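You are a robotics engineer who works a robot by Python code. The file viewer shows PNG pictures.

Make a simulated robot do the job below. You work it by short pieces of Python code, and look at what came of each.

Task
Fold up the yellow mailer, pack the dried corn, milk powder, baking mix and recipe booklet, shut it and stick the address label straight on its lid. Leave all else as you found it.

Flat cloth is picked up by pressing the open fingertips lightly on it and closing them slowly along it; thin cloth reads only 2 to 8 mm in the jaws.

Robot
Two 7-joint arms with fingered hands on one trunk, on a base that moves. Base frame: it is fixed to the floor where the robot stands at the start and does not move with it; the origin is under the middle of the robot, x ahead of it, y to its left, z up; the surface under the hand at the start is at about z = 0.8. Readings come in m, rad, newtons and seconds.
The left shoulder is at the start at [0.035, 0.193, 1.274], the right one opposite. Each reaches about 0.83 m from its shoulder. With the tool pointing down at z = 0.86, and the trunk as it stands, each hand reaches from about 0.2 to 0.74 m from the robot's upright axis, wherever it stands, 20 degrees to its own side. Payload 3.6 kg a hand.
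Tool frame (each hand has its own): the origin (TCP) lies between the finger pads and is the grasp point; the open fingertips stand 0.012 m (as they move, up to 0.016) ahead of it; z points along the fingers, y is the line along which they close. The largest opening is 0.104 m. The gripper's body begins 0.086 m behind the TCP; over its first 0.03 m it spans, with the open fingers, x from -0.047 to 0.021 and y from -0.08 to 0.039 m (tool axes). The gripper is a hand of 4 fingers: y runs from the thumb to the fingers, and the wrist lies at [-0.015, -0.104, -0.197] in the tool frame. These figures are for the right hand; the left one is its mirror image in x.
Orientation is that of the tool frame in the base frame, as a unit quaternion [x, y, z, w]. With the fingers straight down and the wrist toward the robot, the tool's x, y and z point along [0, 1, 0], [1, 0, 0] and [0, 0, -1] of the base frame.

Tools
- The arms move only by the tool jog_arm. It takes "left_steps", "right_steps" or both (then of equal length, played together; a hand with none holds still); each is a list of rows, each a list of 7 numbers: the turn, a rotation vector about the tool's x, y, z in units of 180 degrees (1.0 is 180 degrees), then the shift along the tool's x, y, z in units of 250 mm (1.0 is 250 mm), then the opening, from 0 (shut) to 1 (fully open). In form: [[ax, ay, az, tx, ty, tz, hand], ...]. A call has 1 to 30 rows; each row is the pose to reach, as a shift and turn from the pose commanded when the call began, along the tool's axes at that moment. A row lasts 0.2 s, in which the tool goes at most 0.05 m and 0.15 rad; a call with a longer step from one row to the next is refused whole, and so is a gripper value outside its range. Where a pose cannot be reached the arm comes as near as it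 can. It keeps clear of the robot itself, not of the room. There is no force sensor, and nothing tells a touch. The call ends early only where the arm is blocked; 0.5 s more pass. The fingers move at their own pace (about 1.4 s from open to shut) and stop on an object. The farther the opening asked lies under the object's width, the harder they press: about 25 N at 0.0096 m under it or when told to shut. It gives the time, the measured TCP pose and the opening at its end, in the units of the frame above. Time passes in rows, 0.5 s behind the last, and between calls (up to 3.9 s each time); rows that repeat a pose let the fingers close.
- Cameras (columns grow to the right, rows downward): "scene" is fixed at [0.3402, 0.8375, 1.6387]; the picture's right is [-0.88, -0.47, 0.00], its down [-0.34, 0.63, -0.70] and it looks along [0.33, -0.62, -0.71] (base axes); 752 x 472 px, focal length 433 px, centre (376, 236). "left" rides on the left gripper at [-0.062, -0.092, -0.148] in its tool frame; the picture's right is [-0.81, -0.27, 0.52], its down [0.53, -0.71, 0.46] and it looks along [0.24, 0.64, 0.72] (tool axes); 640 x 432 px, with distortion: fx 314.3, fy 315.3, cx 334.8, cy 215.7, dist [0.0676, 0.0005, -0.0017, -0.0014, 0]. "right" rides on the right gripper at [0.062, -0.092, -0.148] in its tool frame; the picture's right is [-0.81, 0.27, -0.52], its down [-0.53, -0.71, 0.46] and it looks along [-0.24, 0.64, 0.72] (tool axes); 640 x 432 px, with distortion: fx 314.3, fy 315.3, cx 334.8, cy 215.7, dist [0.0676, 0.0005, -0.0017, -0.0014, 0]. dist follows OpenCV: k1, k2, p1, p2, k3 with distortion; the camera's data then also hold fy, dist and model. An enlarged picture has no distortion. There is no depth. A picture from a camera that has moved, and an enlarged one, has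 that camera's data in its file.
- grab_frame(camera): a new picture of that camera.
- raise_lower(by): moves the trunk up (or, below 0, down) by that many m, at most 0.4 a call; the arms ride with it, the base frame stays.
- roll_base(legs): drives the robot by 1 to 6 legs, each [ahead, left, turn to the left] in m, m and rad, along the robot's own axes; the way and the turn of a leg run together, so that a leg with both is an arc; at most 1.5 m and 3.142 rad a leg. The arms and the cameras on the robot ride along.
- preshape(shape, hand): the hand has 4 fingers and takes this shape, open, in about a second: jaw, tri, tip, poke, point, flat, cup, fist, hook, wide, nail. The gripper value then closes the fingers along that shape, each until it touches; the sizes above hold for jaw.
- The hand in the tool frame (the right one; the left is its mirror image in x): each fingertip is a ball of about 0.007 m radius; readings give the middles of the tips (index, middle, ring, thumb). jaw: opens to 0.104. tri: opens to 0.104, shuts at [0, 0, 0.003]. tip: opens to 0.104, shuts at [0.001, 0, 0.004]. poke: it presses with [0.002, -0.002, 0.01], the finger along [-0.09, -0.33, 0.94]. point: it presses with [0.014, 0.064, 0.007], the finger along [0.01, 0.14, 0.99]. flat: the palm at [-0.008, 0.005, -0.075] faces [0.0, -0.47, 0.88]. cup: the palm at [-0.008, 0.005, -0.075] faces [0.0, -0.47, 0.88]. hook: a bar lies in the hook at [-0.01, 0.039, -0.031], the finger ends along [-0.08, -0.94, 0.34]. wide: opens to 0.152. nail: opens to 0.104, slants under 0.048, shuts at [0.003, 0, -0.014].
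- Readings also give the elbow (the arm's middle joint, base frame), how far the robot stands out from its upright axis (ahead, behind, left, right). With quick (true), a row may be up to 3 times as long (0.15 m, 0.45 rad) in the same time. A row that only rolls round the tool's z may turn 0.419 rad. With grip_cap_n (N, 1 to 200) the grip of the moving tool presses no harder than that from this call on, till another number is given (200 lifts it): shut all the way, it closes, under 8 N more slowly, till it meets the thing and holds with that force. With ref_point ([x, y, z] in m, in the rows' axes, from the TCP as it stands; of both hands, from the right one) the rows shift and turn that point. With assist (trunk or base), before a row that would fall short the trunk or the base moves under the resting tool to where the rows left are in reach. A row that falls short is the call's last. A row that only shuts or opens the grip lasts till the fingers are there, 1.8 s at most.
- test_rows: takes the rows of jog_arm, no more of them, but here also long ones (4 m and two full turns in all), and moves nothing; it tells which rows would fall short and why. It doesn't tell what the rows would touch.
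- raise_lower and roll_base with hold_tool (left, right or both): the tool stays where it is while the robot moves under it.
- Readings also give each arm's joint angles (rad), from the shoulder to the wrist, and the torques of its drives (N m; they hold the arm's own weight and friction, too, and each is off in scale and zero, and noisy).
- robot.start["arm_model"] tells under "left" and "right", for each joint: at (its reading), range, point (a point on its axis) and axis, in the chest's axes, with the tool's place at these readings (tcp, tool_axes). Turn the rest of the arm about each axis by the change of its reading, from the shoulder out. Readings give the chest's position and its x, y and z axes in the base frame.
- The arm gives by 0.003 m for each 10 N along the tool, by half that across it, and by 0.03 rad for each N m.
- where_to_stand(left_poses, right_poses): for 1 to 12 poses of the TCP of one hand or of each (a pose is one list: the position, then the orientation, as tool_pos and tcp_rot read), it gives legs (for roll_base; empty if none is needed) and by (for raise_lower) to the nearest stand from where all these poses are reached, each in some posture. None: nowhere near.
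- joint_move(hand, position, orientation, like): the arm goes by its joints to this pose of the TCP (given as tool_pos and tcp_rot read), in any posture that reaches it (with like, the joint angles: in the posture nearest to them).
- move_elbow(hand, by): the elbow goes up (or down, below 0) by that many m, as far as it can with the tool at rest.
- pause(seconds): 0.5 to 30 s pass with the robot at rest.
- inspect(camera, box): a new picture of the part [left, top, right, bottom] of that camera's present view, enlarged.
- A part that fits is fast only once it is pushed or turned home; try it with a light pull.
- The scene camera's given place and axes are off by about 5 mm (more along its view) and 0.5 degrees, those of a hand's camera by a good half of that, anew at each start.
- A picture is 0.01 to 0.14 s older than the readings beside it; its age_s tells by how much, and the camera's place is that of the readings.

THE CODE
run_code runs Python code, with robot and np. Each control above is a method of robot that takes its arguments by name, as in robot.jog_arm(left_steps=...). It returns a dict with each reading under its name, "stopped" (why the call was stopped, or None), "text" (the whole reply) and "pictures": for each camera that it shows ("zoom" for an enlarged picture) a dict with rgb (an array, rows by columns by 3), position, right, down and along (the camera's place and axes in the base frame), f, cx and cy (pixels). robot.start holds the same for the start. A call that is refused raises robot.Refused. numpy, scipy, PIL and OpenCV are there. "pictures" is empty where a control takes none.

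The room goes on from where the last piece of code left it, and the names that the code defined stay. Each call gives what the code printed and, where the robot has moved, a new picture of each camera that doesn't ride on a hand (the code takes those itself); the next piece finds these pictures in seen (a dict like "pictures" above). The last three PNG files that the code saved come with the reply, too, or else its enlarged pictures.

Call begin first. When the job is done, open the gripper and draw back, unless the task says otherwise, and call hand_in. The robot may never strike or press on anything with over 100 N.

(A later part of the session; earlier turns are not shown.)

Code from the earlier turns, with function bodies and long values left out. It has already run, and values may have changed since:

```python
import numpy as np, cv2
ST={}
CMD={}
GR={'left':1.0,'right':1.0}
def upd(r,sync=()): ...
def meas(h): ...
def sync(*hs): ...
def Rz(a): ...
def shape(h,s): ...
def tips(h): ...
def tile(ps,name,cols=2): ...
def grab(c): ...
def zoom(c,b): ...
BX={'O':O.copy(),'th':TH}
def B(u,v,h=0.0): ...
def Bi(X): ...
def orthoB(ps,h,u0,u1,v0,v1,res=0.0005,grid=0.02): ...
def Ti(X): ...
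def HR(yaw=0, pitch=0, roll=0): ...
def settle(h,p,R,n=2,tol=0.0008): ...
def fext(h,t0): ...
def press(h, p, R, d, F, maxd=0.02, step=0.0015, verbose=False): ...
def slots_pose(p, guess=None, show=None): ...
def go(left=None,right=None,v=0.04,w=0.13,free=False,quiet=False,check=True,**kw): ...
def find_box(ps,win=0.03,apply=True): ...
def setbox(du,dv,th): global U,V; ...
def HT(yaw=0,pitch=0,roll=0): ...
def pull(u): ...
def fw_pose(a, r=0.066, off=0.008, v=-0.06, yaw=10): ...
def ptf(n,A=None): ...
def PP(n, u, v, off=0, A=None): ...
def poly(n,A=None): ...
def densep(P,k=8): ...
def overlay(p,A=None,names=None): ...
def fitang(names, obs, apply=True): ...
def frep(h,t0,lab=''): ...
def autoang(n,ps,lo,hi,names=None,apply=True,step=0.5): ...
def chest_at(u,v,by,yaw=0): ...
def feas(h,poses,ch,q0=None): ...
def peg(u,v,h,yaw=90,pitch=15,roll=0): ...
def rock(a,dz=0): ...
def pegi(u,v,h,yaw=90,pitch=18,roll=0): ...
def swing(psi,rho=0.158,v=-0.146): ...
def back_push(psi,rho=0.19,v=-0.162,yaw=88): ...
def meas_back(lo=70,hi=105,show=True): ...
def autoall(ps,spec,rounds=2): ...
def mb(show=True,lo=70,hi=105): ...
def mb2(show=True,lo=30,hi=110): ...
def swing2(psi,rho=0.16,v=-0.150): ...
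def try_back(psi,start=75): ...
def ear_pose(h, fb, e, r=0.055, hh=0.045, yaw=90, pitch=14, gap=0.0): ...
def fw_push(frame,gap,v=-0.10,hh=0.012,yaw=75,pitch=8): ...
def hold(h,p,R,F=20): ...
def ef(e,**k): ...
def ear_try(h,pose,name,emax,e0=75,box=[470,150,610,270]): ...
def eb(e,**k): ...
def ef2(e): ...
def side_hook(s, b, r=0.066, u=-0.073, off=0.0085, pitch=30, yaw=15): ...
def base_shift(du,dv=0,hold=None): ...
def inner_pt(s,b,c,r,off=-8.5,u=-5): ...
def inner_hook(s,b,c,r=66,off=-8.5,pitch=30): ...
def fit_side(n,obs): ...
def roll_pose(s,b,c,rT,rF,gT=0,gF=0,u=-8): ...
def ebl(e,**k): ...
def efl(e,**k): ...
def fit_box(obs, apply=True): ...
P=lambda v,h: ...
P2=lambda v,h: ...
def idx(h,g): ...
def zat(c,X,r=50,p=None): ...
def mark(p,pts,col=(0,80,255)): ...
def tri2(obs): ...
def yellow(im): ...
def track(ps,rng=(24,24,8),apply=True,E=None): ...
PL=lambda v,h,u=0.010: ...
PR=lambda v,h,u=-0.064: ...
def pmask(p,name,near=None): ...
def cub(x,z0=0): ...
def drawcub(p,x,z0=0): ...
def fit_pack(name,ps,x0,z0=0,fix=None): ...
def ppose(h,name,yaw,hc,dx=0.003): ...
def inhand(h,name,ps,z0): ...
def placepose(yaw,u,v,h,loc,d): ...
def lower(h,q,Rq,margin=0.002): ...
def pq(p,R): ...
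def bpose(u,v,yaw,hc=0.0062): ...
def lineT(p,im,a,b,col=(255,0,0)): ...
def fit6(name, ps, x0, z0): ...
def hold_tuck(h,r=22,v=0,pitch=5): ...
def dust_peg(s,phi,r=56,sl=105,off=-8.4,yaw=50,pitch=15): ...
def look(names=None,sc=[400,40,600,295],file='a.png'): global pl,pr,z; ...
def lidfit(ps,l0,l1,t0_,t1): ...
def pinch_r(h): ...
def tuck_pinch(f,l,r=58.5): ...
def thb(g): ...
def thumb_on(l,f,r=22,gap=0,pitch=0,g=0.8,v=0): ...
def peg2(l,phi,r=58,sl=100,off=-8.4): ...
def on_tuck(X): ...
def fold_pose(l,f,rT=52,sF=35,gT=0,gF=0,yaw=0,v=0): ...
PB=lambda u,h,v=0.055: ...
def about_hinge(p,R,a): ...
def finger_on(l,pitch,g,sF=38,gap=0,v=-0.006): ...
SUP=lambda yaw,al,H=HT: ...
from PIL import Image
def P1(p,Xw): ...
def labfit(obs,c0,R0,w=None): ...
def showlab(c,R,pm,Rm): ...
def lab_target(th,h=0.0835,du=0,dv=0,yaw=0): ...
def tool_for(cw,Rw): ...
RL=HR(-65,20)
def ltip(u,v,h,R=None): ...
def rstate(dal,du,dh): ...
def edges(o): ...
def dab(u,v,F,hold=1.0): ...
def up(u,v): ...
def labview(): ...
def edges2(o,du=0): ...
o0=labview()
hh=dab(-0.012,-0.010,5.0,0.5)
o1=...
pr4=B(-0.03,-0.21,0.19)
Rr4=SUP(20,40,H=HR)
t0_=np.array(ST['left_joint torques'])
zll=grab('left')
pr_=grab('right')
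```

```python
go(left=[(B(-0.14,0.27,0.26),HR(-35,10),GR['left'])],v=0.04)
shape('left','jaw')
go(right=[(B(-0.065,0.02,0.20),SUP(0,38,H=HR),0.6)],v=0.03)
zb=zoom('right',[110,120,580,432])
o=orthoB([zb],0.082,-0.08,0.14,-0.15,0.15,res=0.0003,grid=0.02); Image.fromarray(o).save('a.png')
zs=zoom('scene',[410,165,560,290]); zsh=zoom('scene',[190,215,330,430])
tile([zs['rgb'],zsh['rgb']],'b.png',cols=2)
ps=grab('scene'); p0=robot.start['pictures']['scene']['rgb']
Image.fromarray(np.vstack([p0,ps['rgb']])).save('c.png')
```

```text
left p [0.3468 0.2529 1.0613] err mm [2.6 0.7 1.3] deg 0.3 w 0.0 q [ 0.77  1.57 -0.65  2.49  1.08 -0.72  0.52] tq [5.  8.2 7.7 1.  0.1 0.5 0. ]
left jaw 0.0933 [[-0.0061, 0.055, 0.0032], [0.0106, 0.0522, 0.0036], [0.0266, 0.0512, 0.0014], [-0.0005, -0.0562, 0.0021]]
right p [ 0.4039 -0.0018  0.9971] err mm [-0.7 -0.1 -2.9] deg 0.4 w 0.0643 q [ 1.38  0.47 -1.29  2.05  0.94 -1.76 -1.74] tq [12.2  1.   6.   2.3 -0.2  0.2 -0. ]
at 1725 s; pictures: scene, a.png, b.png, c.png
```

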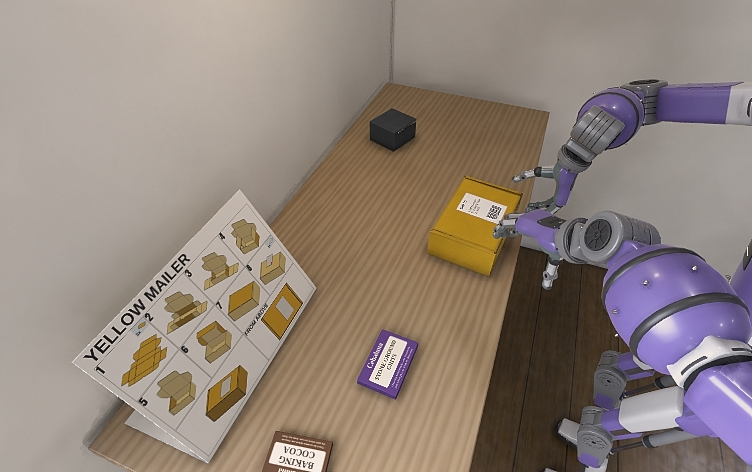

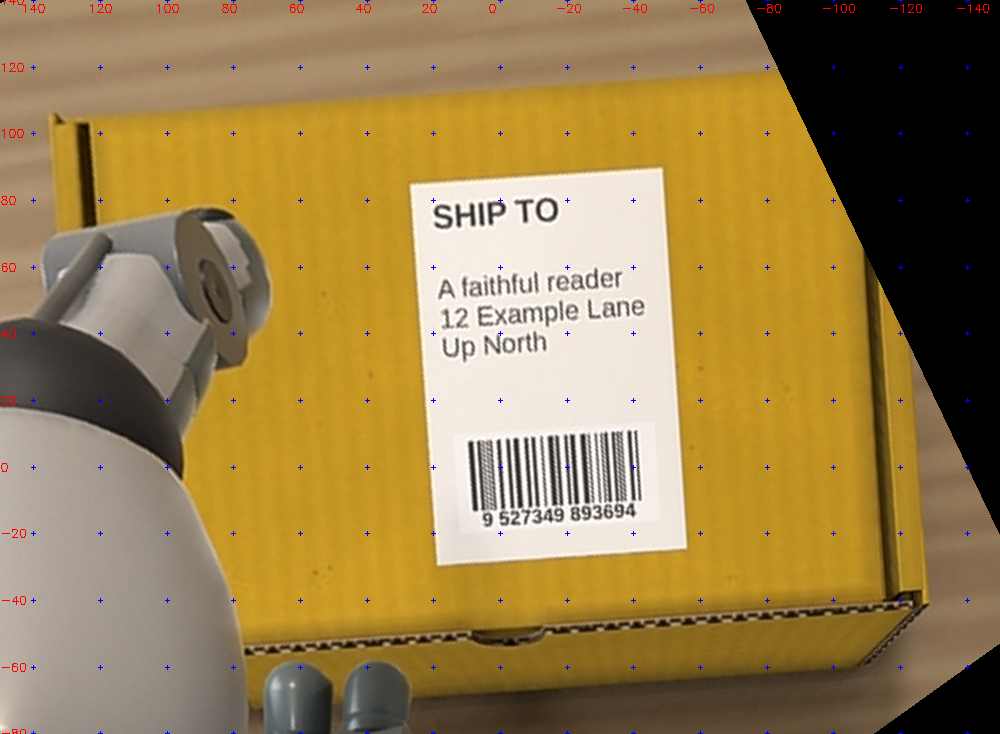

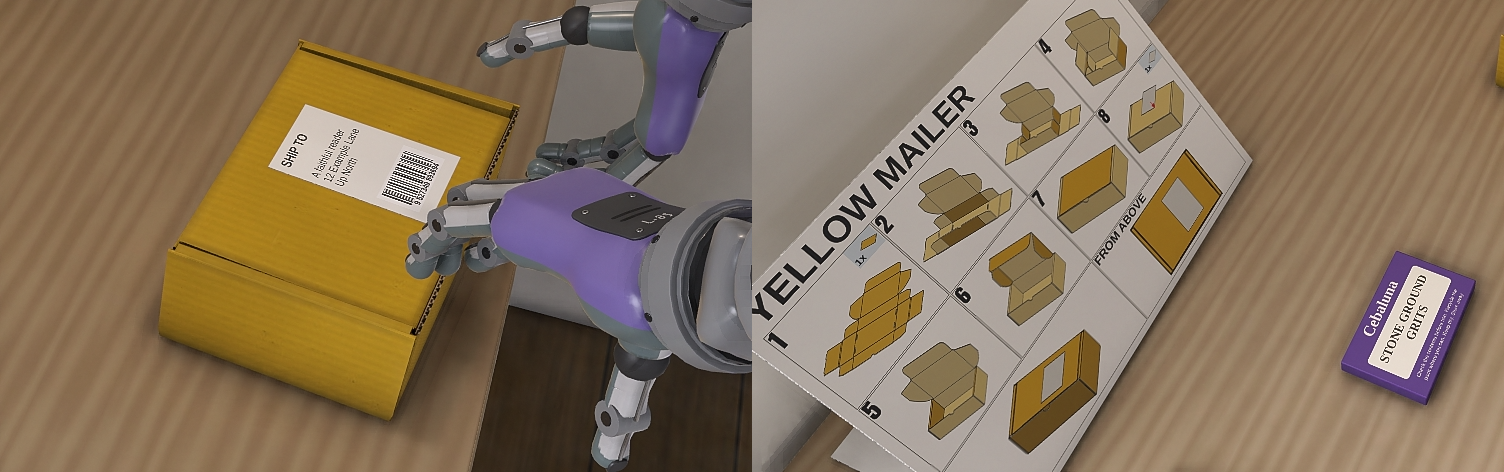

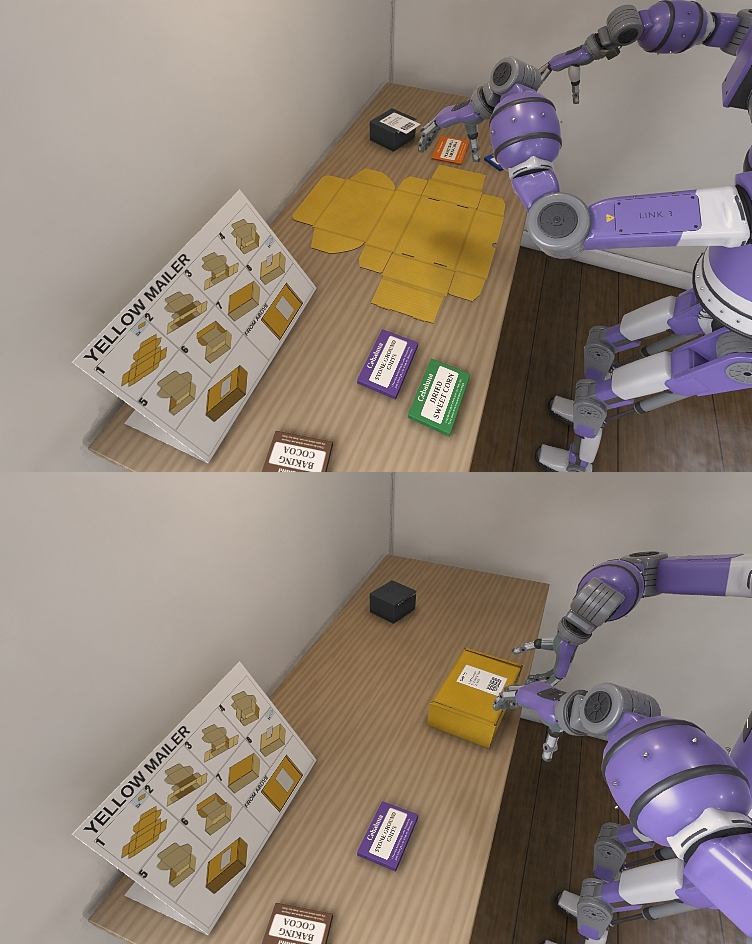

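```python
print(BX)
BX['O']=B(0.0325,0.002,0); BX['th']=BX['th']+4.0
U=Rz(BX['th'])[:,0]; V=Rz(BX['th'])[:,1]
Rv=SUP(0,38,H=HR); camoff=Rv@np.array([0.062,-0.092,-0.148])
pv=B(-0.05,-0.117,0.33)-camoff; print(Bi(pv))
go(right=[(pv,Rv,0.6)],v=0.03)
zb=zoom('right',[130,110,470,400])
o=orthoB([zb],0.082,-0.1,0.1,-0.15,0.03,res=0.00025,grid=0.02); Image.fromarray(o).save('a.png')
z1=zat('right',B(-0.03,-0.118,0.082),45); a=z1['rgb'].astype(float)/255
Image.fromarray((a**0.5*255).astype(np.uint8)).save('b.png')
```

```text
{'O': array([ 0.4683, -0.0255,  0.8   ]), 'th': np.float64(-3.324488669325788)}
[ 0.01   -0.055   0.1664]
right p [ 0.5083 -0.0795  0.9648] err mm [-3.2  0.7 -1.6] deg 0.1 w 0.0643 q [ 1.4   0.57 -1.27  1.66  0.99 -1.49 -2.22] tq [14.6  2.3  6.4  2.7 -0.2  0.2  0. ]
at 1726 s; pictures: scene, a.png, b.png
```

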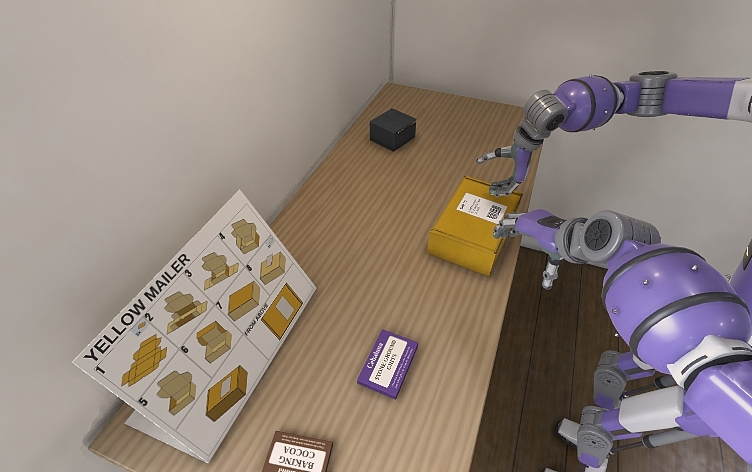

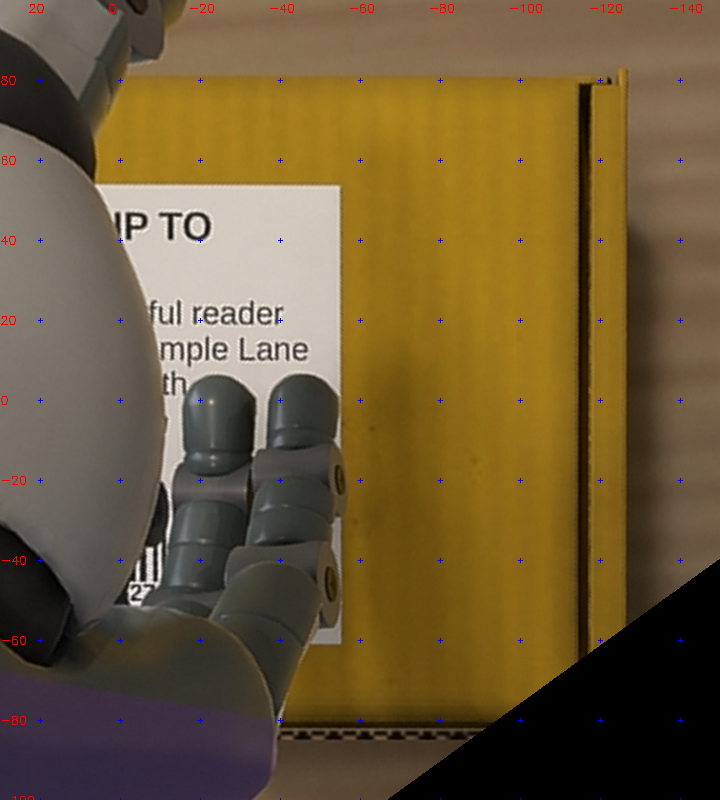

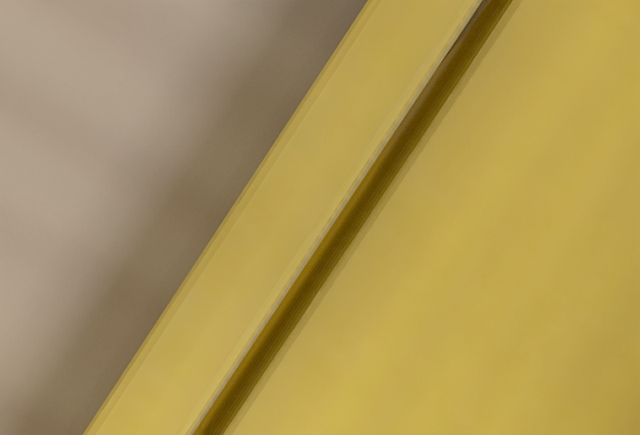

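```python
ims=[]
for vv in (-0.121,-0.117,-0.113,-0.108):
    pv=B(-0.02,vv,0.30)-camoff
    go(right=[(pv,Rv,0.6)],v=0.02,quiet=True); settle('right',pv,Rv)
    zs_=[zat('right',B(u_,-0.118,0.082),42) for u_ in (-0.045,0.0,0.045)]
    print((Bi(np.array(zs_[0]['position']))*1000).round(1))
    o=orthoB(zs_,0.082,-0.088,0.088,-0.132,-0.104,res=0.000125,grid=0)
    ims.append(((o/255.)**0.55*255).astype(np.uint8).transpose(1,0,2))
Image.fromarray(np.vstack(ims)).save('a.png')
```

```text
[ -16.5 -123.3  298.2]
[ -19.6 -118.7  299.2]
[ -17.  -116.1  300.4]
[ -17.8 -107.7  301. ]
at 1734 s; pictures: scene, a.png
```

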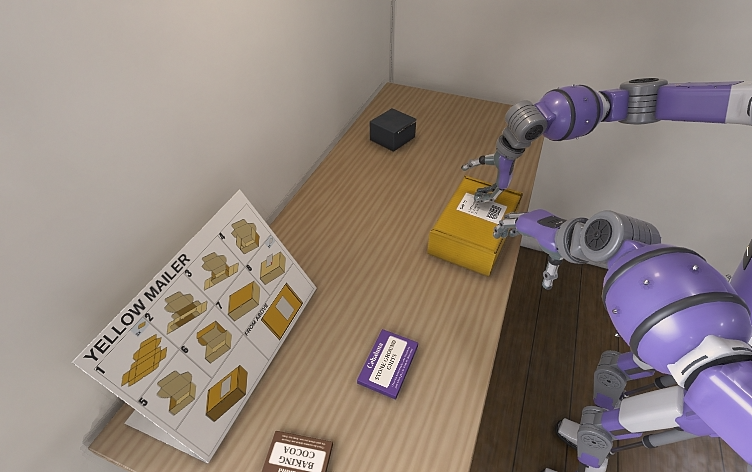

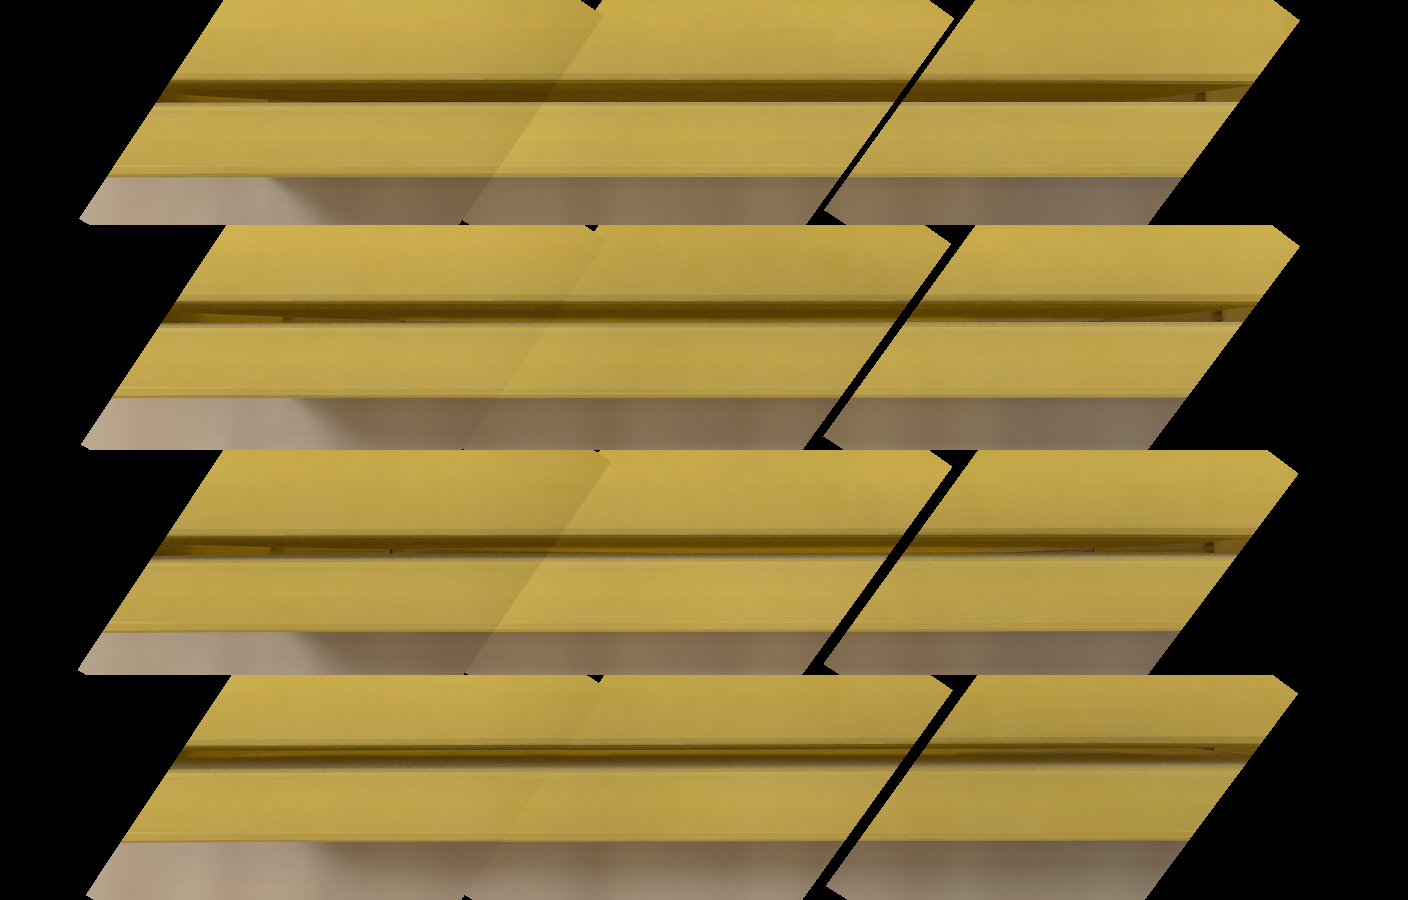

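```python
go(right=[(B(-0.06,-0.2,0.25),SUP(10,38,H=HR),1.0)],left=[(CMD['left'][0]+V*0.05,CMD['left'][1],1.0)],v=0.035)
r=upd(robot.roll_base(legs=[[-0.15,0,0]])); sync(); print(r['stopped'])
upd(robot.pause(seconds=4))
print(Ti(meas('left')[0]),Ti(meas('right')[0]),ST['left_width'],ST['right_width'])
zs=zoom('scene',[405,165,560,285]); Image.fromarray(zs['rgb']).save('a.png')
```

```text
left p [0.3437 0.3034 1.0611] err mm [0.1 1.2 1.1] deg 0.2 w 0.0983 q [ 0.77  1.81 -0.75  2.42  1.3  -0.44  0.3 ] tq [ 4.2 10.   7.8  1.   0.1  0.5  0.1]
right p [ 0.4432 -0.2277  1.048 ] err mm [-0.  -1.7 -2. ] deg 0.1 w 0.0991 q [ 1.42  1.1  -1.1   1.96  1.3  -1.49 -2.62] tq [11.7  4.3  7.1  0.5 -0.2  0.2  0. ]
None
[-0.3577  0.3479  0.2618] [-0.3223 -0.1894  0.2492] 0.0983 0.0991
at 1742 s; pictures: scene, a.png
```

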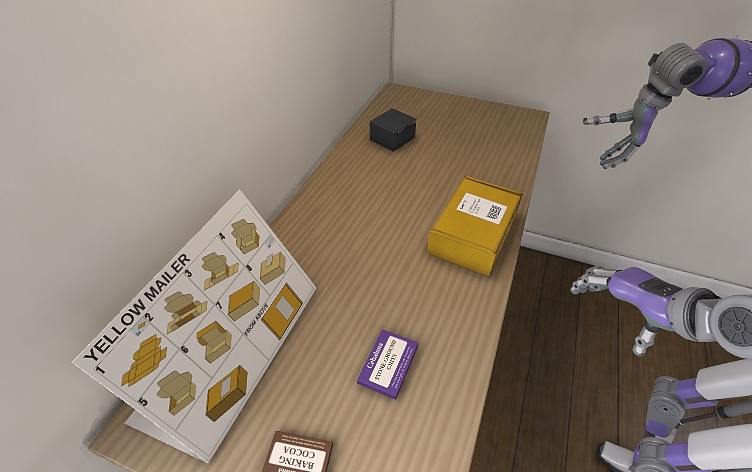

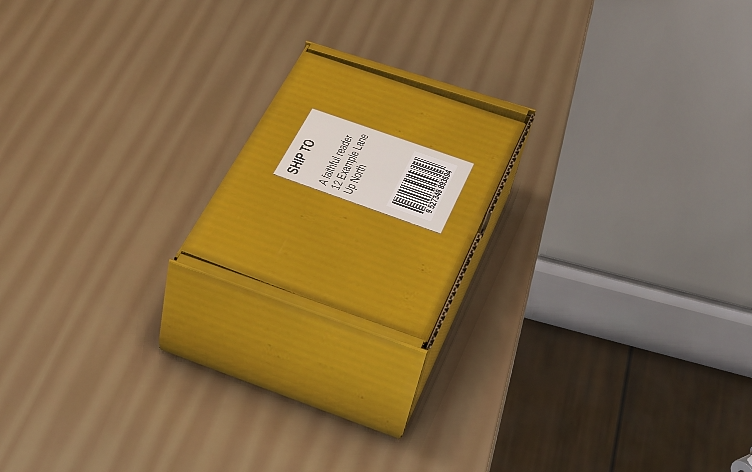

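Request:
hand_in()

```text
Handed in.
```

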